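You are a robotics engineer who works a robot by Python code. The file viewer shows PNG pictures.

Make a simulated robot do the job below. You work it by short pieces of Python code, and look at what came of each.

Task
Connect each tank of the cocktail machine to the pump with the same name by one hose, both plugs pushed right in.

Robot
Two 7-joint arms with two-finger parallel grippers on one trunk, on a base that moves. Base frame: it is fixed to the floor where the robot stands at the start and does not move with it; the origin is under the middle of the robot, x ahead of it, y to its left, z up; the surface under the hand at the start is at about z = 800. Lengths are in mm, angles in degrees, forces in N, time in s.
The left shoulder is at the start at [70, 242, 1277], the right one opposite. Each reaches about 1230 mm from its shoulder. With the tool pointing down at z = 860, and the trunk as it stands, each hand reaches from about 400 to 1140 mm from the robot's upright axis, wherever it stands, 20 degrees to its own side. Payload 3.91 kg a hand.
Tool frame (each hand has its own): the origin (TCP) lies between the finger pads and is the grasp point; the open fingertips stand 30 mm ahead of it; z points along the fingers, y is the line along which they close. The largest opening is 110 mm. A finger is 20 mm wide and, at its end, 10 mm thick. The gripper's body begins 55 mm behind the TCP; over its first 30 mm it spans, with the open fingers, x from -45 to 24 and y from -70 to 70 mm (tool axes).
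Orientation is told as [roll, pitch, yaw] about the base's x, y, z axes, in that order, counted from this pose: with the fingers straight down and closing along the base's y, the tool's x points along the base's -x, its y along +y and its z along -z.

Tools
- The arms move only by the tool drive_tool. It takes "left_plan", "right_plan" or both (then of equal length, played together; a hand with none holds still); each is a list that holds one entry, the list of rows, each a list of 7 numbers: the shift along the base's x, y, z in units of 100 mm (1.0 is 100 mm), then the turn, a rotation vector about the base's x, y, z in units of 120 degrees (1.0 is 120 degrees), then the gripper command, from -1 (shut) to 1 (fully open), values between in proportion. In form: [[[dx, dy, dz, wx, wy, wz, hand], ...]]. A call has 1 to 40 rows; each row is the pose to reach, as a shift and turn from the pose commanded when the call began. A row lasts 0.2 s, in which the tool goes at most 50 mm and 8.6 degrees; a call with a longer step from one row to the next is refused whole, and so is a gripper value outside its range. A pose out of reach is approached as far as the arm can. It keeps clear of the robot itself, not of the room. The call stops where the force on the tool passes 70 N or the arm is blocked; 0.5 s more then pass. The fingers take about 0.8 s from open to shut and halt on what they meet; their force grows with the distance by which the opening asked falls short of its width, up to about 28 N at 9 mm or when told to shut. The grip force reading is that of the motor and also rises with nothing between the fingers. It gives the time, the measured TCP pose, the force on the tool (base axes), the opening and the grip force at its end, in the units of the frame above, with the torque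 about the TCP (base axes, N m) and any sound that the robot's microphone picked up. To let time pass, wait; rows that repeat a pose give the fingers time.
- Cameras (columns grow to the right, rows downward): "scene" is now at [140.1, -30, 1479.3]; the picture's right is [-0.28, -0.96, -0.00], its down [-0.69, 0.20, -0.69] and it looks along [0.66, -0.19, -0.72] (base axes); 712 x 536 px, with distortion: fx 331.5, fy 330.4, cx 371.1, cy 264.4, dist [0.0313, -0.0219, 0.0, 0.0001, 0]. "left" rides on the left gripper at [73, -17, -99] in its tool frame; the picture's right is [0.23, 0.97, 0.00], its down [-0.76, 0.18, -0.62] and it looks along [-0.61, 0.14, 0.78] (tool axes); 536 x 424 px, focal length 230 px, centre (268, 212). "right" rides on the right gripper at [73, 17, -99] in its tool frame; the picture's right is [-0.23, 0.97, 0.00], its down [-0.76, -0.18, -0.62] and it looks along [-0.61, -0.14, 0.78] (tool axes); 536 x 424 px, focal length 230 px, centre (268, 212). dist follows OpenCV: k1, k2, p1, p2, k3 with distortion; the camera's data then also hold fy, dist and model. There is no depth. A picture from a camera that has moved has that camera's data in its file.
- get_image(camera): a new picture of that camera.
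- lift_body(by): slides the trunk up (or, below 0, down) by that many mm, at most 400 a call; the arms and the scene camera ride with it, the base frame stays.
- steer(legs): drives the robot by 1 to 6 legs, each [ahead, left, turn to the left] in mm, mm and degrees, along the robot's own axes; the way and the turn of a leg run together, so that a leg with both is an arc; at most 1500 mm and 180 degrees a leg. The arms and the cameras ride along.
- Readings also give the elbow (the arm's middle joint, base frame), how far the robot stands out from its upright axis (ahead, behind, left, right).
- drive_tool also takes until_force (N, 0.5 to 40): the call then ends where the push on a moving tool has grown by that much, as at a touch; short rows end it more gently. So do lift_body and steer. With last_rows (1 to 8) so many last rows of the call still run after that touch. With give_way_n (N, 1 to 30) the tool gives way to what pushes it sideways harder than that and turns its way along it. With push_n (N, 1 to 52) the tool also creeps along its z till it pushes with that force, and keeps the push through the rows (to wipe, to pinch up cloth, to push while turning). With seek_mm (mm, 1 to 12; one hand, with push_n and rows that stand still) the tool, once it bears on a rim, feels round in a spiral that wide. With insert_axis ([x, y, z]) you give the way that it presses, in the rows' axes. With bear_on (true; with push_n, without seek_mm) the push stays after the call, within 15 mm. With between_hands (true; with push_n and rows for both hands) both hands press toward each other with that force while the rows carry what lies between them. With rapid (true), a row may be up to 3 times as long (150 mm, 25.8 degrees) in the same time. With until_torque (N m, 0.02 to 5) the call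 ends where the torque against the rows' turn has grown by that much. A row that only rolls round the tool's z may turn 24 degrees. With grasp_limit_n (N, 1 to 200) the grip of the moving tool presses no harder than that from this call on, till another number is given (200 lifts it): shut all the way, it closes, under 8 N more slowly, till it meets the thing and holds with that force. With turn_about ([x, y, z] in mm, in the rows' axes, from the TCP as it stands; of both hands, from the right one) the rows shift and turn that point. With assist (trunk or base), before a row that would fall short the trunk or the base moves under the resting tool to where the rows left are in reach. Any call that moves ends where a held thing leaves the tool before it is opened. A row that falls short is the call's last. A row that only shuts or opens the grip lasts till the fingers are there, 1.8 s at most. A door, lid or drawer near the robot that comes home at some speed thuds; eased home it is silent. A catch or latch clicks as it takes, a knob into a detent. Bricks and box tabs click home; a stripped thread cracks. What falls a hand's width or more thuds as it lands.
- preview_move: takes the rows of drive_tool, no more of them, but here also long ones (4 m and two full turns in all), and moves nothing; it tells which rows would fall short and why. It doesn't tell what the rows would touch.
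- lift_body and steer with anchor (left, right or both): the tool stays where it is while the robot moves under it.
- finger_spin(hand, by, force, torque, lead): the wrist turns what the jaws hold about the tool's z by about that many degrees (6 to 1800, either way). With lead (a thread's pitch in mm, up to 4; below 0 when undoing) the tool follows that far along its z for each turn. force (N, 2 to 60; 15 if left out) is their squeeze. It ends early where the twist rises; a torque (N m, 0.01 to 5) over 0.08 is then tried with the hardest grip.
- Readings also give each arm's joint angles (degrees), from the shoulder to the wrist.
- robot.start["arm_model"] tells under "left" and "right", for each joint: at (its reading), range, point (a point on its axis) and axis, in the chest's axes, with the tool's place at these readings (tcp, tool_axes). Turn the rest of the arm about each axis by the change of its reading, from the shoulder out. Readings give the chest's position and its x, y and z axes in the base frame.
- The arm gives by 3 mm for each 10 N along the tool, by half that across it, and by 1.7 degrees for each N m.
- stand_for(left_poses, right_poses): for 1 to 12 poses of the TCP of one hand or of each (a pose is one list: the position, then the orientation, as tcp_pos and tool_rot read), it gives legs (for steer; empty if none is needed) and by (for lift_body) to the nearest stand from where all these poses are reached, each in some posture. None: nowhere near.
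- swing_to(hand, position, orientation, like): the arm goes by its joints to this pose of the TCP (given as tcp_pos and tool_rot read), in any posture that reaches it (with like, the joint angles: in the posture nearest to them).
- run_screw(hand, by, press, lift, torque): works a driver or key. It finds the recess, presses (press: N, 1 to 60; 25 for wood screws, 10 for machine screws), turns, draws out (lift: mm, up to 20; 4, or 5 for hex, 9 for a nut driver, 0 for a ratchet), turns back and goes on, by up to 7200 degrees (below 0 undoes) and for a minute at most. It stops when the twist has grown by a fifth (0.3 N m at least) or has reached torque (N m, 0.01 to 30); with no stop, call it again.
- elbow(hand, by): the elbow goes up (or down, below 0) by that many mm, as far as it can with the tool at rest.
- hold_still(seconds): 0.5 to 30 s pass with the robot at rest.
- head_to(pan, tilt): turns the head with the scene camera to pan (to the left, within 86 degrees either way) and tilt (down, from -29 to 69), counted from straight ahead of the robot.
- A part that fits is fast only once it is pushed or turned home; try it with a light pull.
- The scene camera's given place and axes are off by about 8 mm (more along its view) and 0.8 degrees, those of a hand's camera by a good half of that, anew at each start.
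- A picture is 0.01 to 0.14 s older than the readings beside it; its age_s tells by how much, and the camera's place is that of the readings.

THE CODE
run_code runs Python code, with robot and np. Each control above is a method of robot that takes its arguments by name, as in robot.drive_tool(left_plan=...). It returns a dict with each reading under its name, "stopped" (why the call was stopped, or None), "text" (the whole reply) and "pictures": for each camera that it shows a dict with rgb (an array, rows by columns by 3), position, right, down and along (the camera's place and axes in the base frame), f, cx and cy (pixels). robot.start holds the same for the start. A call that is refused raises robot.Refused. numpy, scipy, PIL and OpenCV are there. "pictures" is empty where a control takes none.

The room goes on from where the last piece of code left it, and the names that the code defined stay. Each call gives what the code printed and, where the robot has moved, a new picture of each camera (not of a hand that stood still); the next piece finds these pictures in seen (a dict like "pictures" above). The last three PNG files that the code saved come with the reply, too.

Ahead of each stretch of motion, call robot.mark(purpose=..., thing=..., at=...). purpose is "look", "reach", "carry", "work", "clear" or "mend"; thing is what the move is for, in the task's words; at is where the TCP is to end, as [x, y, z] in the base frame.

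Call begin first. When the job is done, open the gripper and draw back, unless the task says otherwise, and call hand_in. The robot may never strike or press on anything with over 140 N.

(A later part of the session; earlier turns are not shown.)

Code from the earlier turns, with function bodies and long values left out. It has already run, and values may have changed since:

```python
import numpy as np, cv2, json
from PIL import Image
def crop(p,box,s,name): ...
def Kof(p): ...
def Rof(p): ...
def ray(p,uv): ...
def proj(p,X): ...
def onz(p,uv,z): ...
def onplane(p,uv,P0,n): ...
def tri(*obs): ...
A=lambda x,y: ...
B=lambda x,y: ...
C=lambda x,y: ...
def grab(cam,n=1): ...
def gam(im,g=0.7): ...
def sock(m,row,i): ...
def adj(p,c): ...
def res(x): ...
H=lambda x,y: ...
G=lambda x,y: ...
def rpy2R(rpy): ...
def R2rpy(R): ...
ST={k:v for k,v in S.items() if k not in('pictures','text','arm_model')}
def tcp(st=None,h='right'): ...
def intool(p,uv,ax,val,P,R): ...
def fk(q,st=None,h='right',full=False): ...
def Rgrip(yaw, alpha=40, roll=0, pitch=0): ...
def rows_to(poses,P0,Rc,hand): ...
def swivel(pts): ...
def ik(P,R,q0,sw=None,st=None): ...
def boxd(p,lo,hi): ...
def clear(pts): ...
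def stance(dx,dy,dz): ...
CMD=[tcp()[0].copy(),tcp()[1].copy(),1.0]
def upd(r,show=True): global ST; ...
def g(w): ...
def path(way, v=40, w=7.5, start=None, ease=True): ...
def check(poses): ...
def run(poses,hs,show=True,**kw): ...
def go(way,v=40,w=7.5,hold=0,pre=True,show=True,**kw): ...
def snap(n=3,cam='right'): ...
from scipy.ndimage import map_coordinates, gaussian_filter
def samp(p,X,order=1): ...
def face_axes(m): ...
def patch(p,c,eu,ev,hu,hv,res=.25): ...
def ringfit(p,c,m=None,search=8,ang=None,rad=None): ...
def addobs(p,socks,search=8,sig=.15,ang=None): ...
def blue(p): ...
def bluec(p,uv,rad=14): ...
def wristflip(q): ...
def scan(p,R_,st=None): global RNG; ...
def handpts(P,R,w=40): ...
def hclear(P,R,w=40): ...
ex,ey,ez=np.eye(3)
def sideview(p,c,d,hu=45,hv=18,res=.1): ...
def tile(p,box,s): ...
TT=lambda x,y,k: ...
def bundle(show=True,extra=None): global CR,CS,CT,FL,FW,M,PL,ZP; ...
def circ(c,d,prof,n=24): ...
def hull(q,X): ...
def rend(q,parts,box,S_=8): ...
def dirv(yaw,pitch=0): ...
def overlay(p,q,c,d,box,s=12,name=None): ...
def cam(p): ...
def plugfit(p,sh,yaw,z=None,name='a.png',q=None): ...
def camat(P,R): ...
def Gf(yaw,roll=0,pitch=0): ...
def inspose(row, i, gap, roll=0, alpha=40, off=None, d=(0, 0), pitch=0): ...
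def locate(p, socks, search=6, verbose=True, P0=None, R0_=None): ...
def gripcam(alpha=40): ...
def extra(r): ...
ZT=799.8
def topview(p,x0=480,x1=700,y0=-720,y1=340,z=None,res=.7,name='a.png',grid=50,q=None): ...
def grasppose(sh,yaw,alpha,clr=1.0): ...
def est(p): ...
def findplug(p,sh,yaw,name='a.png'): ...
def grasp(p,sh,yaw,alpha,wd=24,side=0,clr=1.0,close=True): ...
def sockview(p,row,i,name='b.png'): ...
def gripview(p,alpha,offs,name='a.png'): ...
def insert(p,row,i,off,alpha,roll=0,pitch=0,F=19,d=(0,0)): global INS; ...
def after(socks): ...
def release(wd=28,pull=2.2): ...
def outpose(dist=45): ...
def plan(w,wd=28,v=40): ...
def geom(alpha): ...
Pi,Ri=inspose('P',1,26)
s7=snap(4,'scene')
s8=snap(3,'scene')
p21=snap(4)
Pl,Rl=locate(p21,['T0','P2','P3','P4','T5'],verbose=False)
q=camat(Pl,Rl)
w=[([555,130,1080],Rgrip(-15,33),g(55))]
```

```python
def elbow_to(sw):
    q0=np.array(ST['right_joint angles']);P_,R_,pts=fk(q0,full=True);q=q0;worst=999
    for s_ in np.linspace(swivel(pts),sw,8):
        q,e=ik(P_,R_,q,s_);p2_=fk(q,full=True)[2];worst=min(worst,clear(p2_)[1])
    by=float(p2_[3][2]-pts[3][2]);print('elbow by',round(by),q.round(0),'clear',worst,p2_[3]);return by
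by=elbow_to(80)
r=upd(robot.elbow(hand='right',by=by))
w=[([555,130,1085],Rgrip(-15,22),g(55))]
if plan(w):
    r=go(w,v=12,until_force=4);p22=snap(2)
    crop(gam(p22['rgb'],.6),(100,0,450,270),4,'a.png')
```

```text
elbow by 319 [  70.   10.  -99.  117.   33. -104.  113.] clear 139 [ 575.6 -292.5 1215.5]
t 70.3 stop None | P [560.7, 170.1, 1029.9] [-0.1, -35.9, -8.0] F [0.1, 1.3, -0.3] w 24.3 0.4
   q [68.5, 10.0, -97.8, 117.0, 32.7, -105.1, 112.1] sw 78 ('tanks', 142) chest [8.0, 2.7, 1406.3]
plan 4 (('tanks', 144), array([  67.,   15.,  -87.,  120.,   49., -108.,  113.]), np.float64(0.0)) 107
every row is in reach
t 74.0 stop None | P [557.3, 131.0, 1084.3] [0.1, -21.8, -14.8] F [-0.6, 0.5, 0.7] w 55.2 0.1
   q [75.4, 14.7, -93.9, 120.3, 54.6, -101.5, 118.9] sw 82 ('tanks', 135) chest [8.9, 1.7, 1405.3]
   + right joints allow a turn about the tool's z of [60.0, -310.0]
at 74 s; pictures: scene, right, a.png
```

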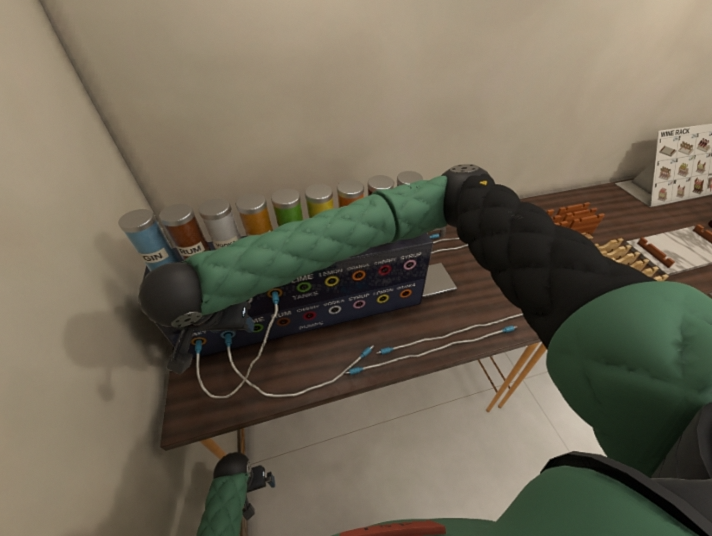

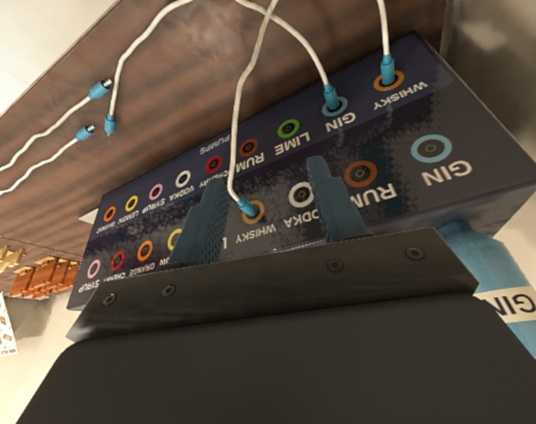

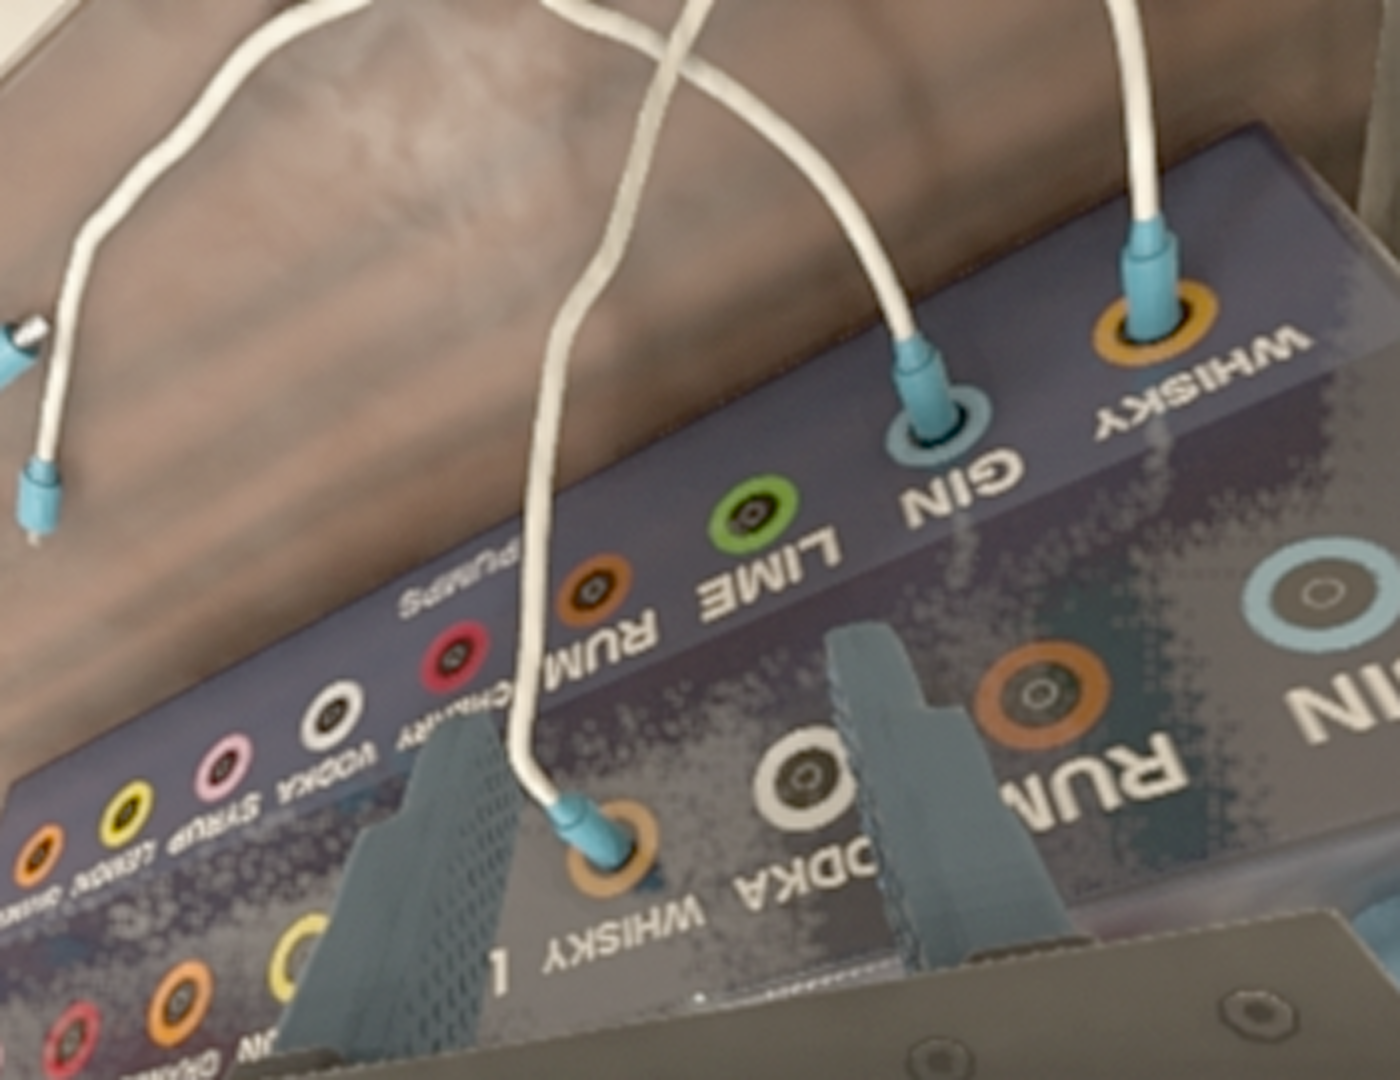

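```python
s9=snap(4,'scene');p22=snap(3)
Pl,Rl=locate(p22,['T0','P2','P4','P5','P6'],verbose=False);q=camat(Pl,Rl)
crop(gam(s9['rgb']),(170,280,400,420),6,'a.png')
def white(p):
    im=p['rgb'].astype(float);return gaussian_filter(im.min(-1),.6)
def along_ray(q,uv,ps,lo=60,hi=420):
    o,v=ray(q,uv);t=np.arange(lo,hi,1.);X=o+t[:,None]*v;X=X[(X[:,0]<680)&(X[:,2]>800)];u=proj(cam(ps),X);w_=map_coordinates(white(ps),[u[:,1],u[:,0]],order=1)
    from scipy.signal import find_peaks
    k,_=find_peaks(w_,height=120,prominence=40);return [np.round(X[j]).tolist() for j in k]
for uv in [(230,188),(232,150),(235,110),(239,83),(250,65),(260,40),(273,5),(300,40),(380,10),(160,15),(122,60)]:
    print(uv,along_ray(q,uv,s9))
print(plugfit(s9,[583,-163],-57,name=None))
```

```text
(230, 188) []
(232, 150) []
(235, 110) []
(239, 83) []
(250, 65) []
(260, 40) []
(273, 5) []
(300, 40) []
(380, 10) []
(160, 15) []
(122, 60) []
(array([ 583.3, -163.7,  806.8]), np.float64(-60.17007705222513), np.float64(75.35))
at 74 s; pictures: a.png
```

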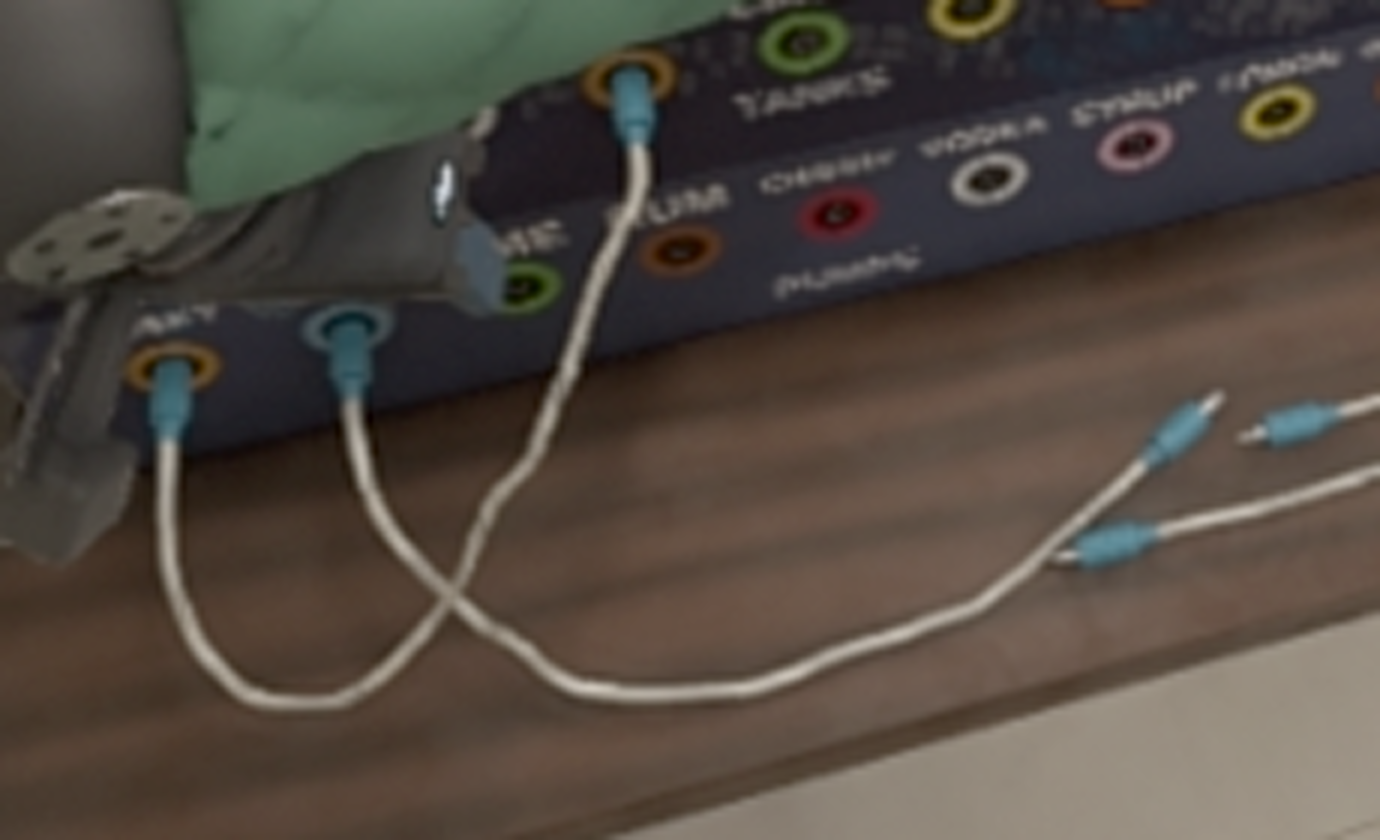

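```python
def along_ray(q,uv,ps,lo=60,hi=420):
    o,v=ray(q,uv);t=np.arange(lo,hi,1.);X=o+t[:,None]*v;X=X[(X[:,0]<680)&(X[:,2]>795)];u=proj(cam(ps),X);w_=map_coordinates(white(ps),[u[:,1],u[:,0]],order=1)
    from scipy.signal import find_peaks
    k,_=find_peaks(w_,height=65,prominence=25);return [np.round(X[j]).tolist() for j in k]
for uv in [(230,188),(232,150),(235,110),(239,83),(250,65),(260,40),(273,5),(300,40),(380,10),(160,15),(122,60)]:
    print(uv,along_ray(q,uv,s9))
Pg,Rg=grasppose([583,-164],-60,30);pre=Pg+np.array([0,0,38])-12*dirv(-60)
w=[([565,0,1065],Rgrip(-30,26),g(40)),([568,-105,950],Rgrip(-52,30),g(26)),(pre,Rg,g(26))]
if plan(w):
    robot.mark(purpose='reach',thing='free plug of the GIN hose',at=[float(x) for x in Pg])
    r=go(w);p23=snap();print(findplug(p23,[583,-164],-60))
```

```text
(230, 188) [[634.0, 50.0, 989.0]]
(232, 150) [[603.0, 74.0, 967.0]]
(235, 110) [[516.0, 136.0, 1049.0], [581.0, 94.0, 942.0]]
(239, 83) [[515.0, 139.0, 1030.0], [569.0, 108.0, 924.0]]
(250, 65) [[521.0, 144.0, 1007.0], [565.0, 123.0, 912.0]]
(260, 40) [[533.0, 149.0, 959.0], [562.0, 139.0, 886.0]]
(273, 5) [[555.0, 161.0, 853.0]]
(300, 40) [[591.0, 174.0, 869.0]]
(380, 10) [[606.0, 255.0, 869.0]]
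(160, 15) [[478.0, 122.0, 1017.0], [515.0, 37.0, 804.0]]
(122, 60) [[471.0, 123.0, 1068.0], [477.0, 104.0, 1038.0]]
plan 11 (('tanks', 141), array([  60.,   36., -102.,  117.,   38., -102.,  148.]), np.float64(0.0)) 40
every row is in reach
t 77.5 stop None | P [564.2, -127.6, 867.7] [-0.3, -29.9, -59.8] F [-0.4, 0.2, 0.0] w 26.1 0.0
   q [63.7, 34.5, -105.9, 116.9, 40.8, -100.8, 151.0] sw 89 ('mach', 176) chest [8.2, -1.4, 1405.4]
   + right joints allow a turn about the tool's z of [50.0, -340.0]
(array([ 584.6, -163.4,  806.8]), np.float64(-61.282662544478725), np.float64(37.45))
at 78 s; pictures: scene, right, a.png
```

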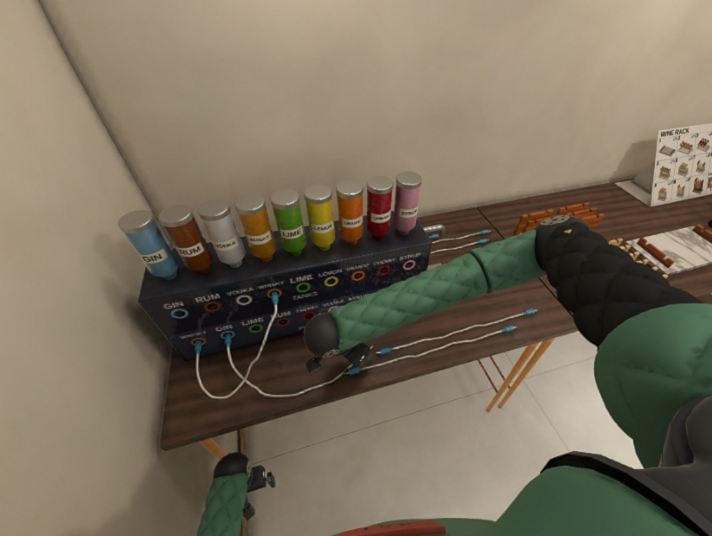

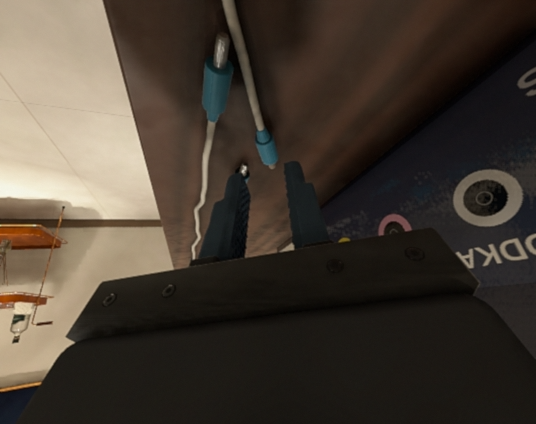

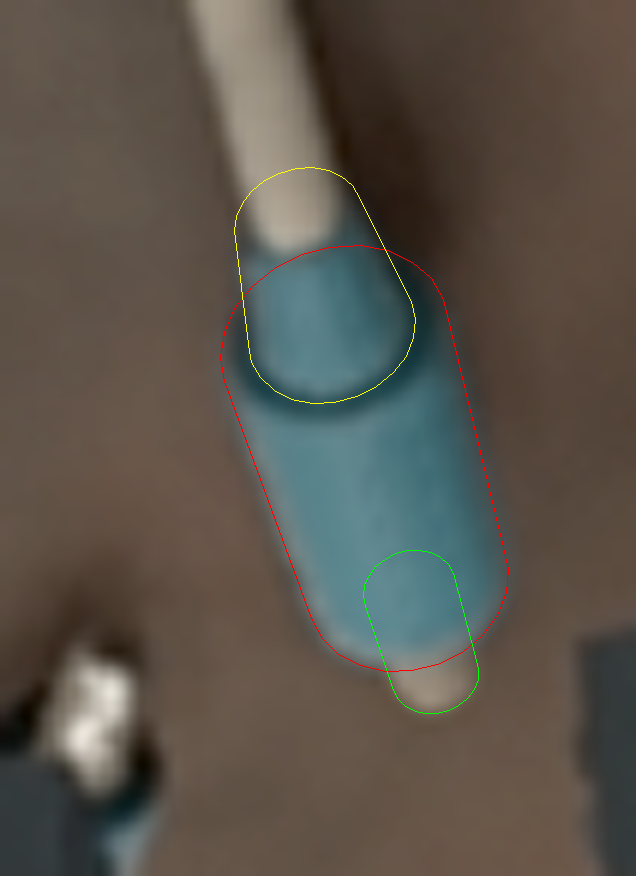

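```python
r=grasp(p23,[584.3,-162.9],-61,30,24)
p24=snap()
assert 11<r['right_grip_width']<14
OFF=np.array([28.5,-.3,-24.3])
Pi,Ri=inspose('T',0,26,alpha=30)
robot.mark(purpose='carry',thing='GIN hose to the GIN tank',at=[float(x) for x in inspose('T',0,0,alpha=30)[0]])
w=[(CMD[0]+[-6,12,50],Rgrip(-57,30),-1),([548,-20,985],Rgrip(-30,30),-1),([545,100,1022],Rgrip(-12,30),-1),([585,225,1022],Rgrip(0,30),-1),(Pi,Ri,-1)]
if plan(w,14):
    r=go(w,v=34);p25=snap();s10=snap(3,'scene')
    Image.fromarray(np.hstack([gripview(p,30,[[28.5,-.3,-24.3,-1]],None) for p in (p24,p25)])).save('a.png')
    crop(gam(s10['rgb']),(130,240,450,440),4,'b.png')
```

```text
pose err [-0.3  1.3 -1.6]
t 80.0 stop stopped in row 6 (right hand): the force on the tool changed by as much as was asked; the commanded pose now lies on the row's line, as far along as the tool got | P [573.0, -138.8, 831.1] [-0.1, -30.1, -60.8] F [0.2, 1.3, 1.2] w 24.8 0.1
   q [61.9, 34.7, -106.8, 113.2, 38.7, -97.7, 150.6] sw 90 ('mach', 167) chest [8.1, -1.4, 1405.3]
   + right joints allow a turn about the tool's z of [100.0, -340.0]
   + stopped in row 6 (right hand) the force on the tool changed by as much as was asked; the commanded pose now lies on the row's line, as far along as the tool got
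STOPPED [ 570.6 -139.   831.9]
Traceback (most recent call last):
  File "code47", line 4, in <module>
    assert 11<r['right_grip_width']<14
           ^^^^^^^^^^^^^^^^^^^^^^^^^^^
AssertionError
at 80 s; pictures: scene, right
```

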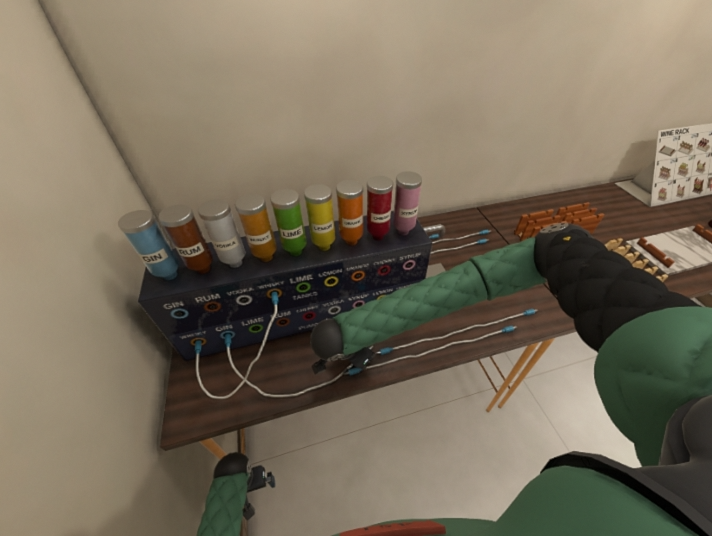

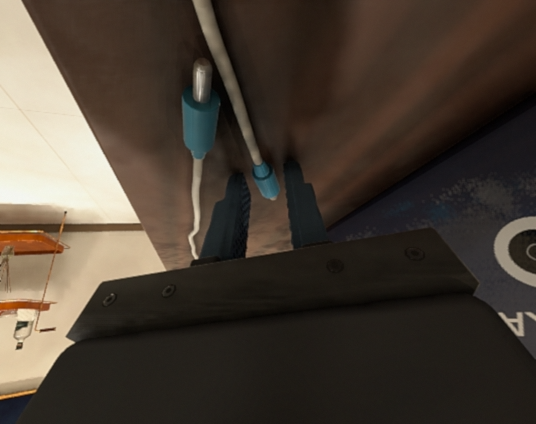

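```python
def grasp(p,sh,yaw,alpha,wd=24,side=0,clr=1.0,roll=0):
    Pg,Rg=grasppose(sh,yaw,alpha,clr);Pg=Pg+side*dirv(yaw+90)
    e=est(p)[0]-CMD[0];print('pose err',e);Pg=Pg-e
    poses,hs=path([(Pg+[0,0,14],Rg,g(wd)),(Pg,Rg,g(wd))],v=7,ease=False)
    r=run(poses,hs,until_force=3,show=False)
    if r['stopped']:
        CMD[1]=Rg;print('touch at',r['right_tcp_pos'],'aim',Pg)
        if r['right_tcp_pos'][2]>ZT+geom(alpha)[1]+2.6: return r
        Pg=CMD[0]+[0,0,.8]
    return run([(Pg,Rg)]*2,[-1,-1])
r=run([(CMD[0]+[0,0,.8],CMD[1])]*2,[-1,-1])
p24=snap()
assert 11<r['right_grip_width']<14
OFF=np.array([28.5,-.3,-24.0])
Pi,Ri=inspose('T',0,26,alpha=30)
robot.mark(purpose='carry',thing='GIN hose to the GIN tank',at=[float(x) for x in inspose('T',0,0,alpha=30)[0]])
w=[(CMD[0]+[-6,12,50],Rgrip(-57,30),-1),([548,-20,985],Rgrip(-30,30),-1),([545,100,1022],Rgrip(-12,30),-1),([585,225,1022],Rgrip(0,30),-1),(Pi,Ri,-1)]
if plan(w,14):
    r=go(w,v=34);p25=snap();s10=snap(3,'scene')
    Image.fromarray(np.hstack([gripview(p,30,[[28.5,-.3,-24.0,-1]],None) for p in (p24,p25)])).save('a.png')
    crop(gam(s10['rgb']),(130,240,450,440),4,'b.png')
```

```text
t 81.0 stop None | P [571.9, -139.8, 831.8] [-0.4, -30.0, -60.9] F [0.2, 0.6, 0.2] w 12.7 28.2
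   q [61.9, 34.7, -106.7, 113.3, 38.8, -97.7, 150.5] sw 90 ('mach', 167) chest [8.2, -1.5, 1405.3]
   + right joints allow a turn about the tool's z of [100.0, -340.0]
plan 14 (('tanks', 112), array([  78.,    3., -103.,  102.,   46.,  -86.,  105.]), np.float64(0.0)) 34
every row is in reach
t 85.5 stop None | P [631.2, 256.9, 1019.8] [0.3, -29.8, 0.3] F [0.3, 0.4, 1.3] w 12.7 27.6
   q [78.5, 2.8, -103.0, 102.5, 46.0, -86.6, 105.7] sw 90 ('tanks', 114) chest [8.9, 3.5, 1404.4]
   + right joints allow a turn about the tool's z of [120.0, -300.0]
at 86 s; pictures: scene, right, a.png, b.png
```

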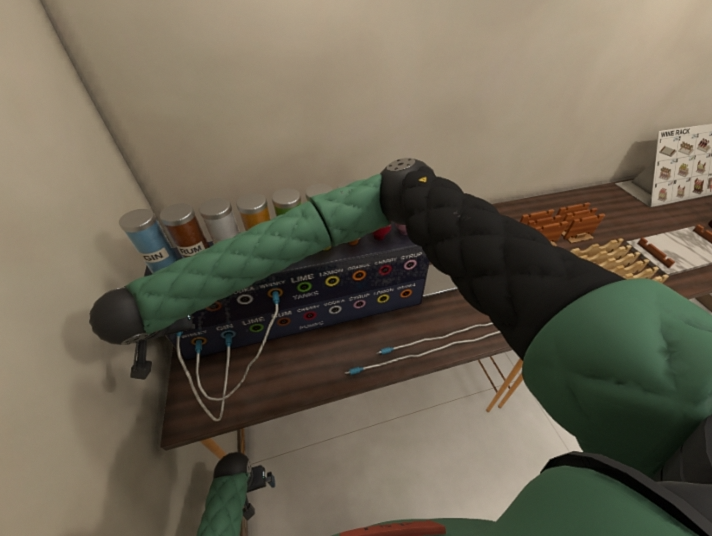

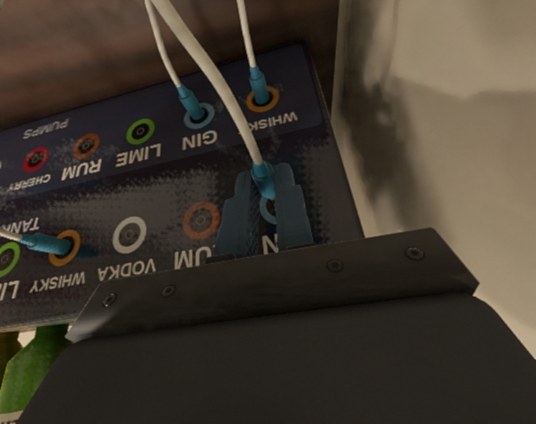

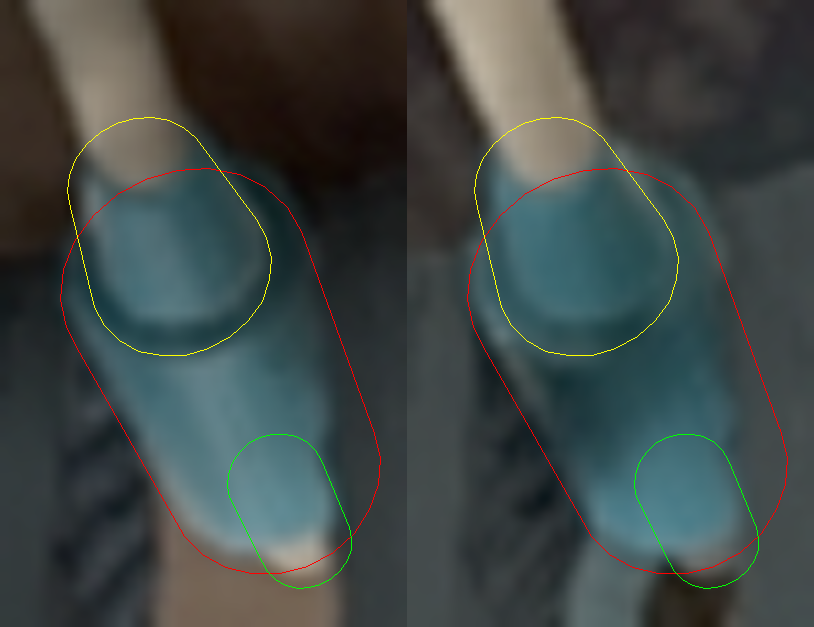

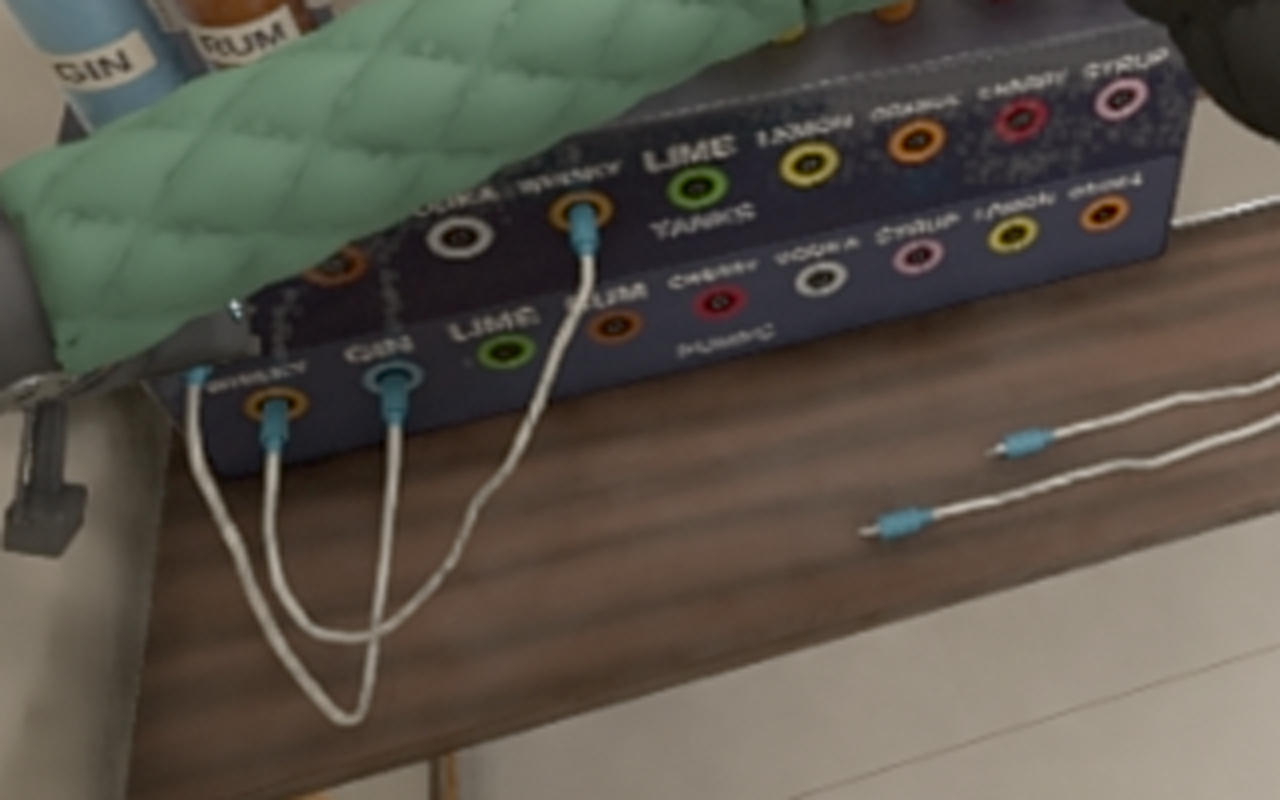

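```python
Pl,Rl=locate(p25,['T2','P2','P3','P0','T3']);print(Pl,R2rpy(Rl))
v1=sockview(p25,'T',0,None);v2=gripview(p25,30,[[26.7,-.3,-24.2,0]],None)
r=insert(p25,'T',0,[26.7,-.3,-24.2],30)
p26,o=after(['T1','T2','P2','P3'])
def side(*ims):
    h=max(i.shape[0] for i in ims);return np.hstack([np.pad(i,((0,h-i.shape[0]),(0,0),(0,0))) for i in ims])
Image.fromarray(side(v1,v2,gripview(p26,30,[[*o,0]],None))).save('a.png')
```

```text
T2 [128.9 234.1] [1.6 1.2] 103
   P2 [139.9 130.9] [1.6 1.6] 98
   P3 [ 85.7 145.3] [2.  1.6] 68
   P0 [261.9  98.3] [1.  1.7] 80
   T3 [ 64.  246.9] [2.  1.1] 71
  corr [-0.73 -0.85 -0.93 -0.04 -0.03 -0.03] res [ 0.04 -0.09  0.06  0.01 -0.04  0.06 -0.01 -0.   -0.06  0.03] Pc-Pp [-2.76 -1.77  0.14]
[ 629.1  255.2 1018.9] [  0.3 -29.8   0.2]
gap 30.9 lateral [-0.   2.2 -1.2] turn [-0.2 -0.2  0. ]
t 88.7 stop stopped in row 13 (right hand): the force on the tool changed by as much as was asked; the commanded pose now lies on the row's line, as far along as the tool got | P [662.5, 259.6, 1019.0] [-0.6, -30.0, 0.8] F [-4.3, -1.6, 4.0] w 12.7 27.6
   q [78.3, 2.6, -102.3, 98.9, 46.2, -85.5, 102.4] sw 90 ('tanks', 104) chest [8.5, 3.1, 1404.5]
   + right joints allow a turn about the tool's z of [120.0, -300.0]
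   + heard snap
   + stopped in row 13 (right hand) the force on the tool changed by as much as was asked; the commanded pose now lies on the row's line, as far along as the tool got
socket in grip frame [ 27.8  -0.5 -24.9] planned [ 26.7  -0.3 -24.2] heard snap fingers front 24.9
at 89 s; pictures: scene, right, a.png
```

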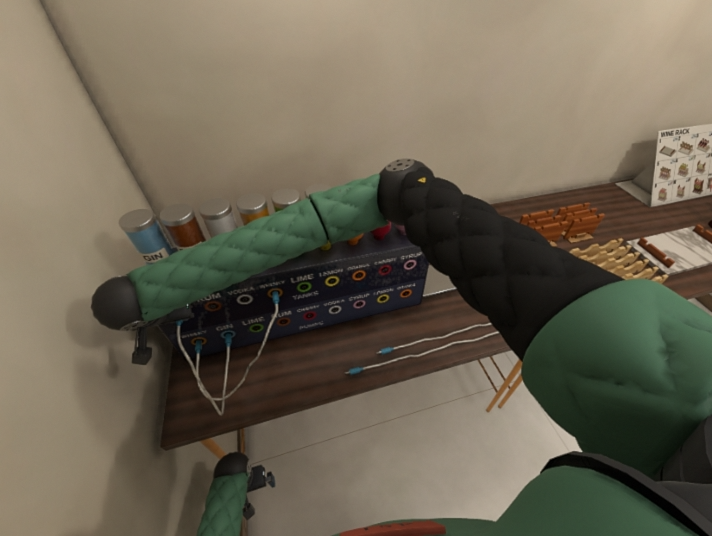

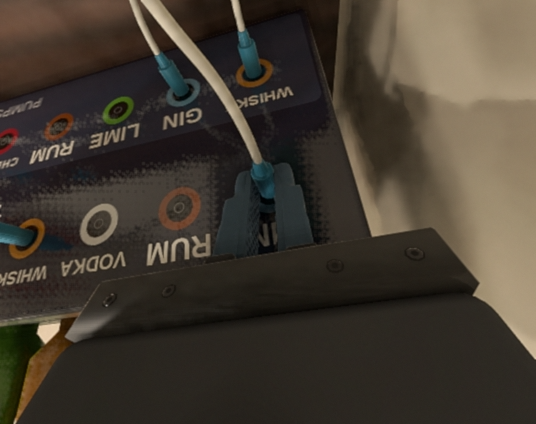

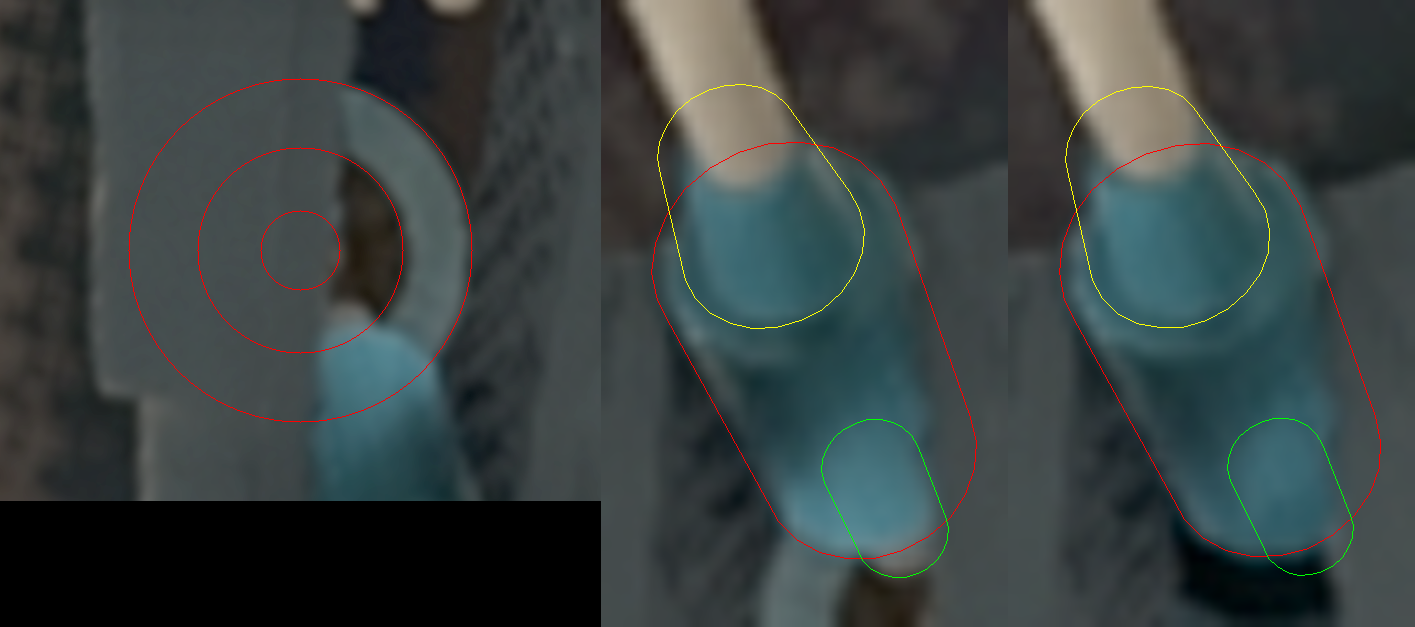

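```python
Pg,Rg=grasppose([533,-93],90,40);pre=Pg+[0,-16,38]
w=[(outpose(50),CMD[1],g(28)),([590,130,1075],Rgrip(22,33),g(28)),([550,-70,1030],Rgrip(62,38),g(28)),([534,-140,925],Rgrip(86,40),g(28)),(pre,Rg,g(28))]
if plan(w):
    release(pull=3)
    robot.mark(purpose='reach',thing='left plug of the RUM hose',at=[float(x) for x in Pg])
    r=go(w);p27=snap();s11=snap(3,'scene')
    print(findplug(p27,[533,-93],90))
    crop(gam(s11['rgb']),(130,240,450,440),4,'b.png')
```

```text
plan 16 (('tanks', 111), array([  91.,   44., -143.,  117.,   90.,   -5.,  -34.]), np.float64(0.0)) 40
every row is in reach
pull [2.2, 0.24, 6.71] []
open 27.9 [0.4, 0.7, 0.1] []
t 93.8 stop None | P [537.7, -144.9, 865.0] [0.0, -40.1, 90.1] F [-0.7, 0.6, -0.5] w 27.9 0.0
   q [91.4, 43.2, -144.2, 117.2, 87.8, -4.4, -31.0] sw 128 ('mach', 155) chest [9.0, -2.3, 1406.4]
   + right joints allow a turn about the tool's z of [230.0, -150.0]
(array([534.3, -92.2, 806.8]), np.float64(89.4501085677062), np.float64(20.52))
at 94 s; pictures: scene, right, a.png, b.png
```

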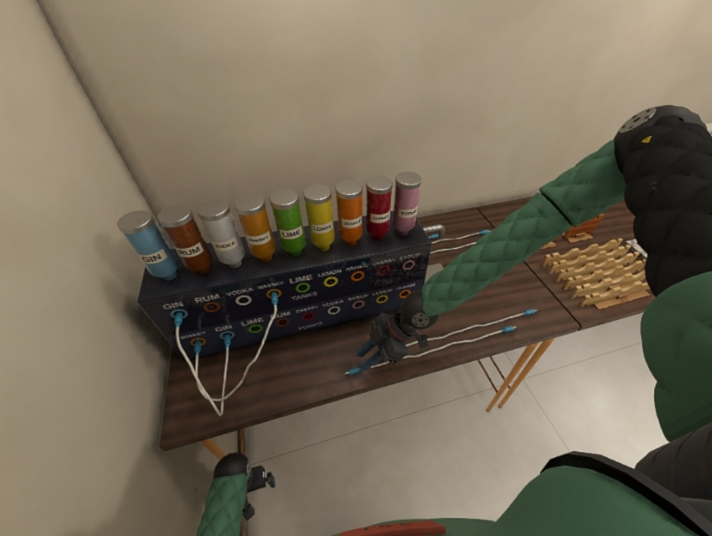

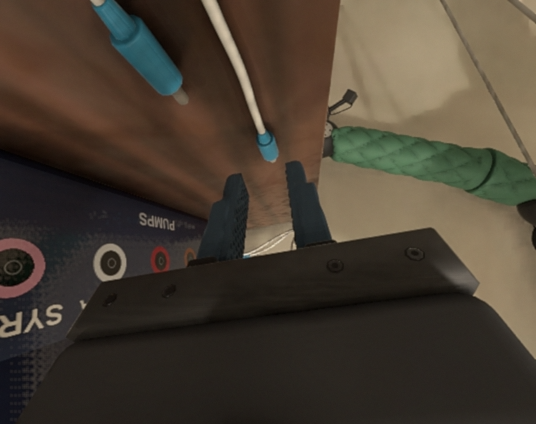

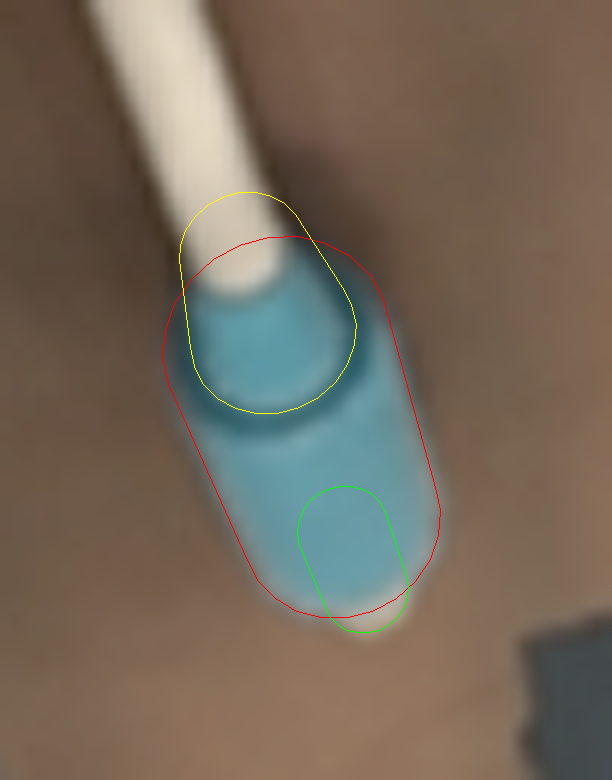

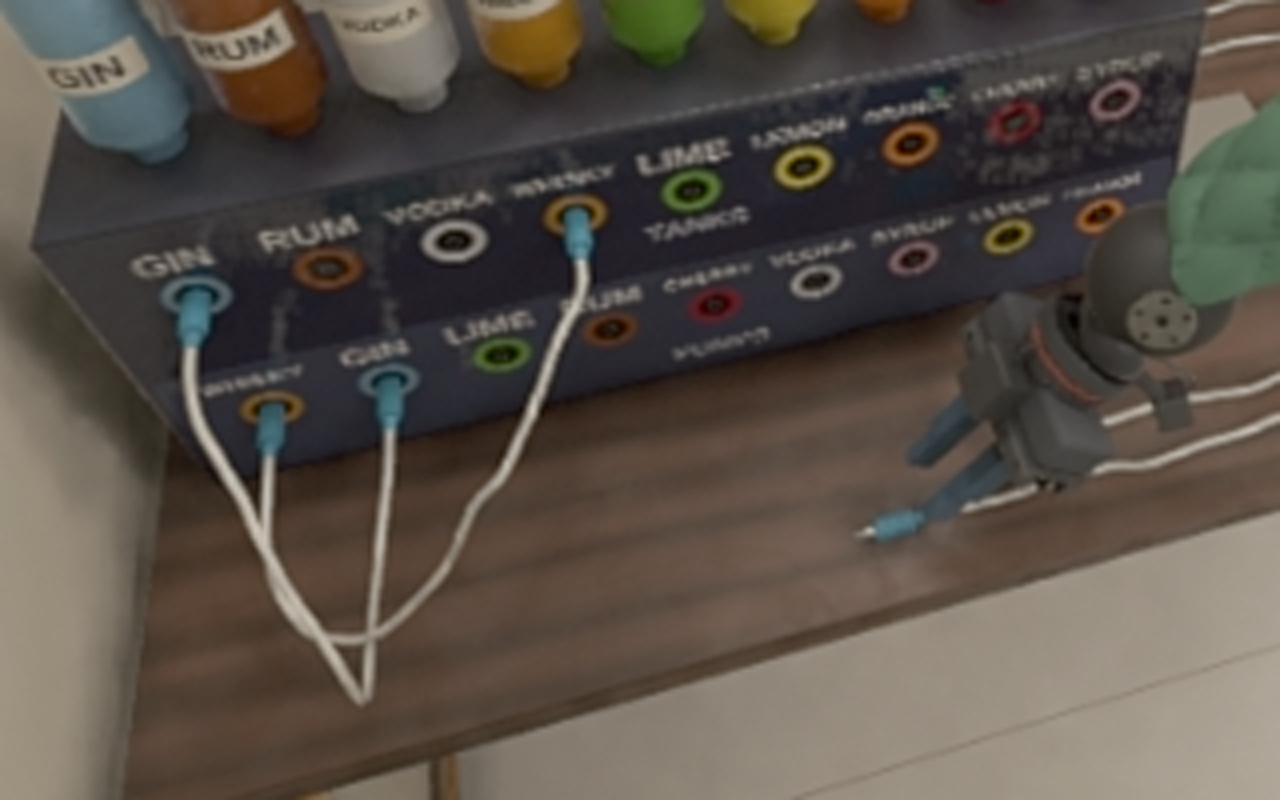

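```python
def sim(w,q=None,start=None,every=2):
    poses,hs=path(w,start=start);q=np.array(ST['right_joint angles']) if q is None else q
    for k,(p_,R_) in enumerate(poses):
        q,e=ik(p_,R_,q);pts=fk(q,full=True)[2]
        if k%every==0 or k==len(poses)-1: print(k,p_.round(0),q.round(0),round(e,1),'sw',round(swivel(pts)),clear(pts),hclear(p_,R_,14))
    return q
Pg,Rg=grasppose([534.3,-92],89.5,40)
OFF=np.array([33,-.3,-24.]);RL=42
Pi,Ri=inspose('P',3,26,roll=RL)
wc=[(Pg+[8,12,40],Rgrip(84,40,4),-1),([590,-40,885],Rgrip(42,40,28),-1),([612,18,890],Rgrip(8,40,RL),-1),(Pi,Ri,-1)]
q=sim([(Pg,Rg,0)]+wc)
```

```text
0 [ 533. -131.  837.] [  84.   44. -138.  115.   79.   -7.  -25.] 0.0 sw 123 ('mach', 157) ('table', 9)
2 [ 545. -108.  872.] [  82.   47. -130.  117.   75.  -13.  -11.] 0.0 sw 116 ('mach', 149) ('table', 42)
4 [560. -86. 879.] [  74.   49. -119.  116.   67.  -16.    7.] 0.0 sw 107 ('mach', 145) ('table', 48)
6 [575. -65. 882.] [  65.   49. -108.  116.   58.  -20.   26.] 0.0 sw 98 ('mach', 143) ('table', 51)
8 [588. -43. 885.] [ 56.  48. -97. 116.  50. -25.  44.] 0.0 sw 90 ('mach', 144) ('mach', 48)
10 [597. -21. 887.] [ 44.  46. -84. 116.  35. -30.  62.] 0.0 sw 78 ('mach', 159) ('mach', 52)
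12 [604.   2. 889.] [ 32.  42. -72. 117.  21. -36.  77.] 0.0 sw 66 ('mach', 177) ('table', 57)
14 [621.  26. 891.] [ 24.  35. -63. 116.   9. -44.  89.] 0.0 sw 54 ('mach', 185) ('mach', 42)
15 [629.  32. 891.] [ 23.  33. -62. 115.   7. -47.  91.] 0.0 sw 51 ('mach', 182) ('mach', 33)
at 94 s; pictures: none, as the robot has not moved
```

```python
r=grasp(p27,[534.3,-92.0],89.5,40,26)
p28=snap()
assert 11<r['right_grip_width']<14
robot.mark(purpose='carry',thing='RUM hose to the RUM pump',at=[float(x) for x in inspose('P',3,0,roll=RL)[0]])
e=est(p28)[0]-CMD[0];print(e);CMD[0]=CMD[0]+e
if plan(wc,14):
    r=go(wc,v=34);p29=snap();s12=snap(3,'scene')
    Image.fromarray(np.hstack([gripview(p,40,[[33,-.3,-24.0,0]],None) for p in (p28,p29)])).save('a.png')
    crop(gam(s12['rgb']),(130,240,500,440),4,'b.png')
```

```text
pose err [ 4.  -6.  -2.9]
t 96.9 stop None | P [532.2, -120.7, 829.2] [-0.1, -39.9, 89.8] F [-0.9, -0.3, 0.3] w 12.5 28.0
   q [76.6, 47.4, -127.7, 114.7, 74.9, -14.4, -24.4] sw 114 ('mach', 161) chest [7.7, -2.3, 1405.7]
   + left_mean force [0.06, 0.11, -0.14]
   + right_mean force [-0.51, -0.3, 1.63]
   + right joints allow a turn about the tool's z of [210.0, -260.0]
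[ 1.5 -4.  -2.8]
plan 15 (('mach', 142), array([ 23.,  33., -61., 115.,   7., -47.,  90.]), np.float64(0.0)) 33
every row is in reach
t 101.0 stop None | P [628.7, 34.1, 892.3] [49.8, -28.5, -29.0] F [0.1, -0.4, -0.8] w 12.4 28.4
   q [22.8, 32.5, -61.2, 115.7, 6.4, -47.7, 90.3] sw 50 ('mach', 186) chest [6.8, -0.7, 1404.7]
   + right joints allow a turn about the tool's z of [140.0, -350.0]
at 101 s; pictures: scene, right, a.png, b.png
```

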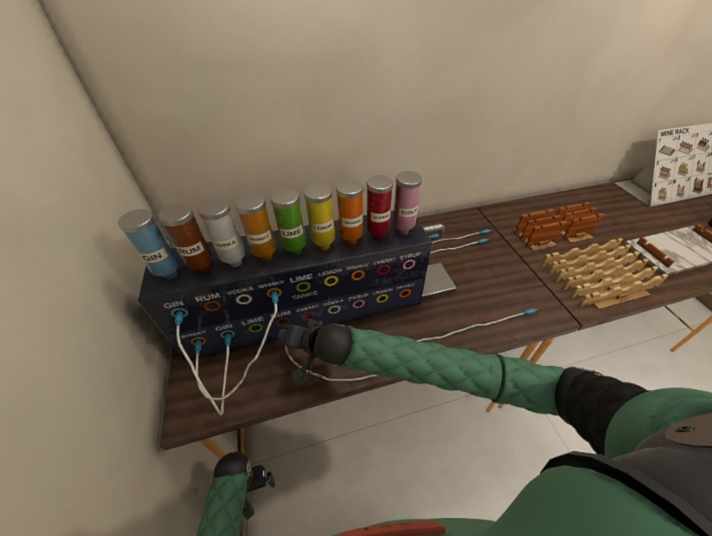

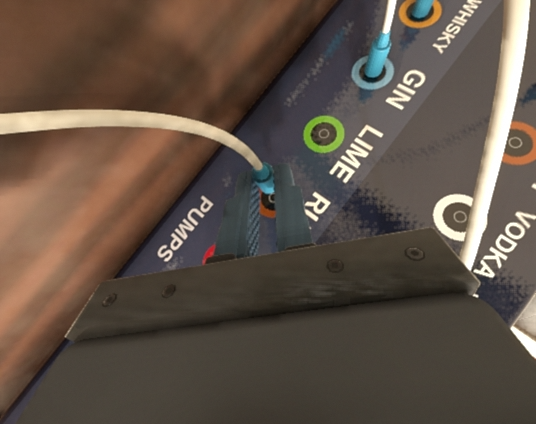

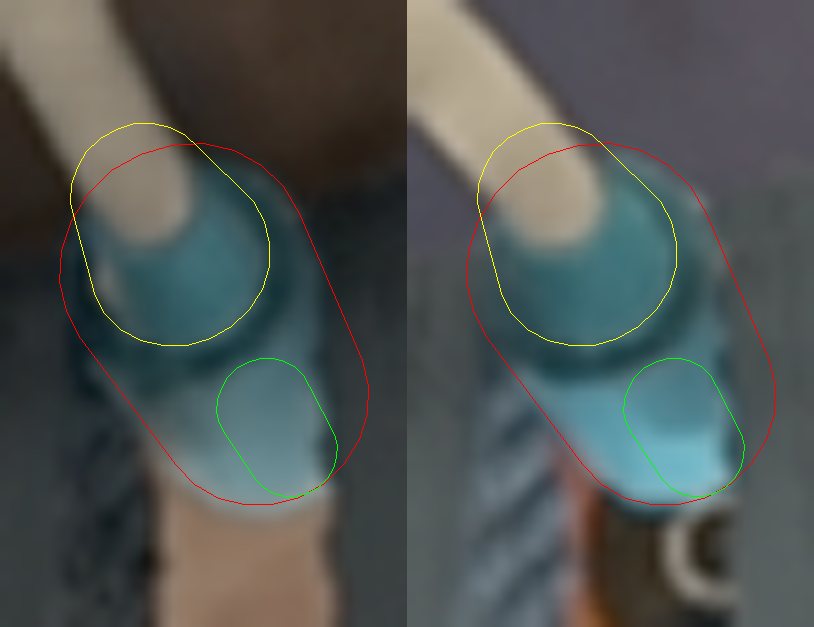

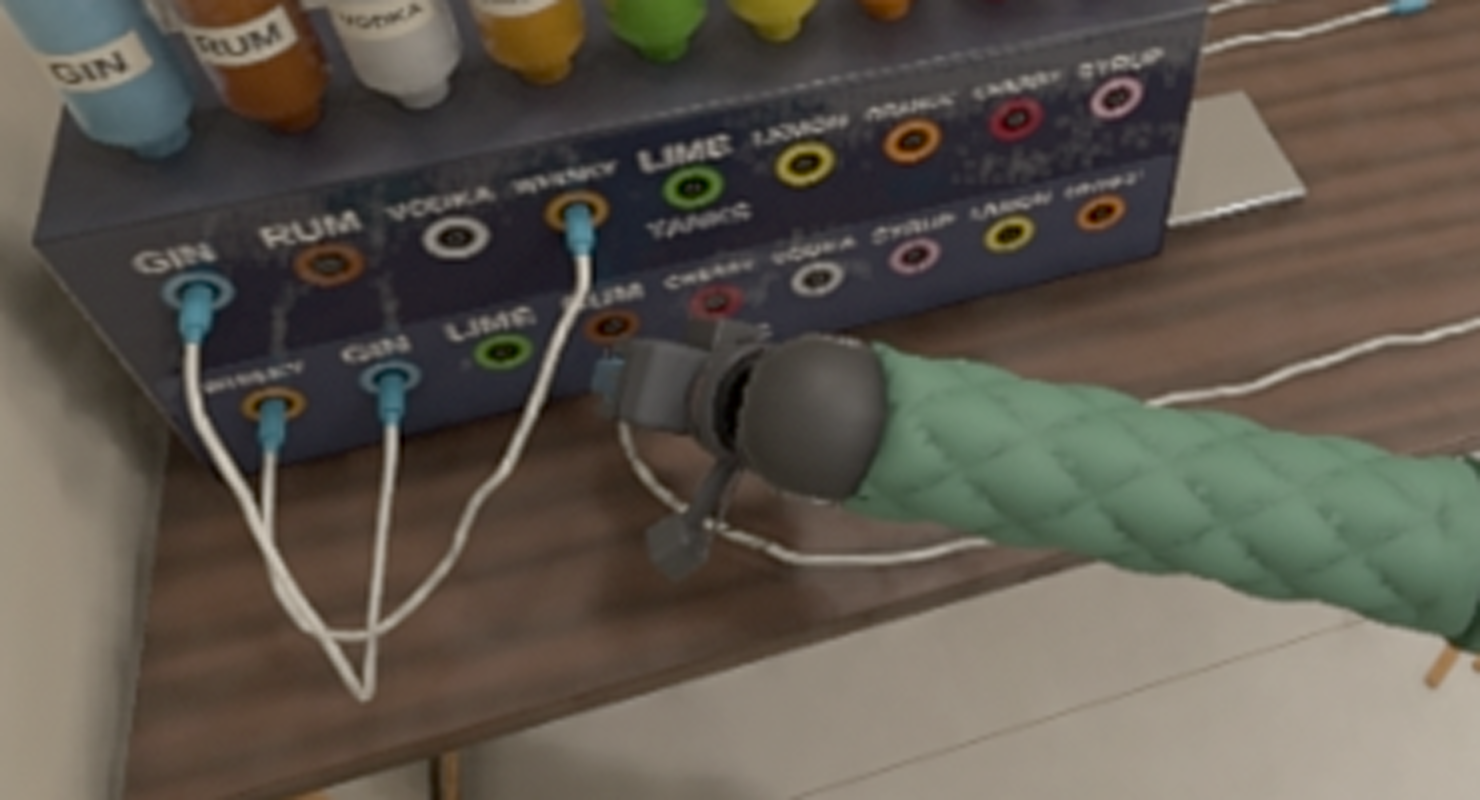

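```python
Pl,Rl=locate(p29,['P2','P1','P0']);print(Pl,R2rpy(Rl))
v1=sockview(p29,'P',3,None);v2=gripview(p29,40,[[33.2,-.3,-23.7,0]],None)
Image.fromarray(side(v1,v2)).save('a.png')
Pt,Rt=inspose('P',3,0,RL,40,np.array([33.2,-.3,-23.7]));print(Pt-Pl)
```

```text
P2 [323.2 133.5] [-0.3  1.6] 132
   P1 [372.   71.4] [-1.1  1.5] 91
   P0 [419.4  11.1] [-2.1  1.5] 102
  corr [-2.12 -0.85 -0.94  0.01  0.01  0.04] res [-0.01 -0.01 -0.05  0.05  0.05 -0.04] Pc-Pp [-4.4   0.81  0.15]
[624.4  33.7 891.4] [ 49.8 -28.5 -28.9]
[30.5 -1.7 -0.2]
at 101 s; pictures: a.png
```

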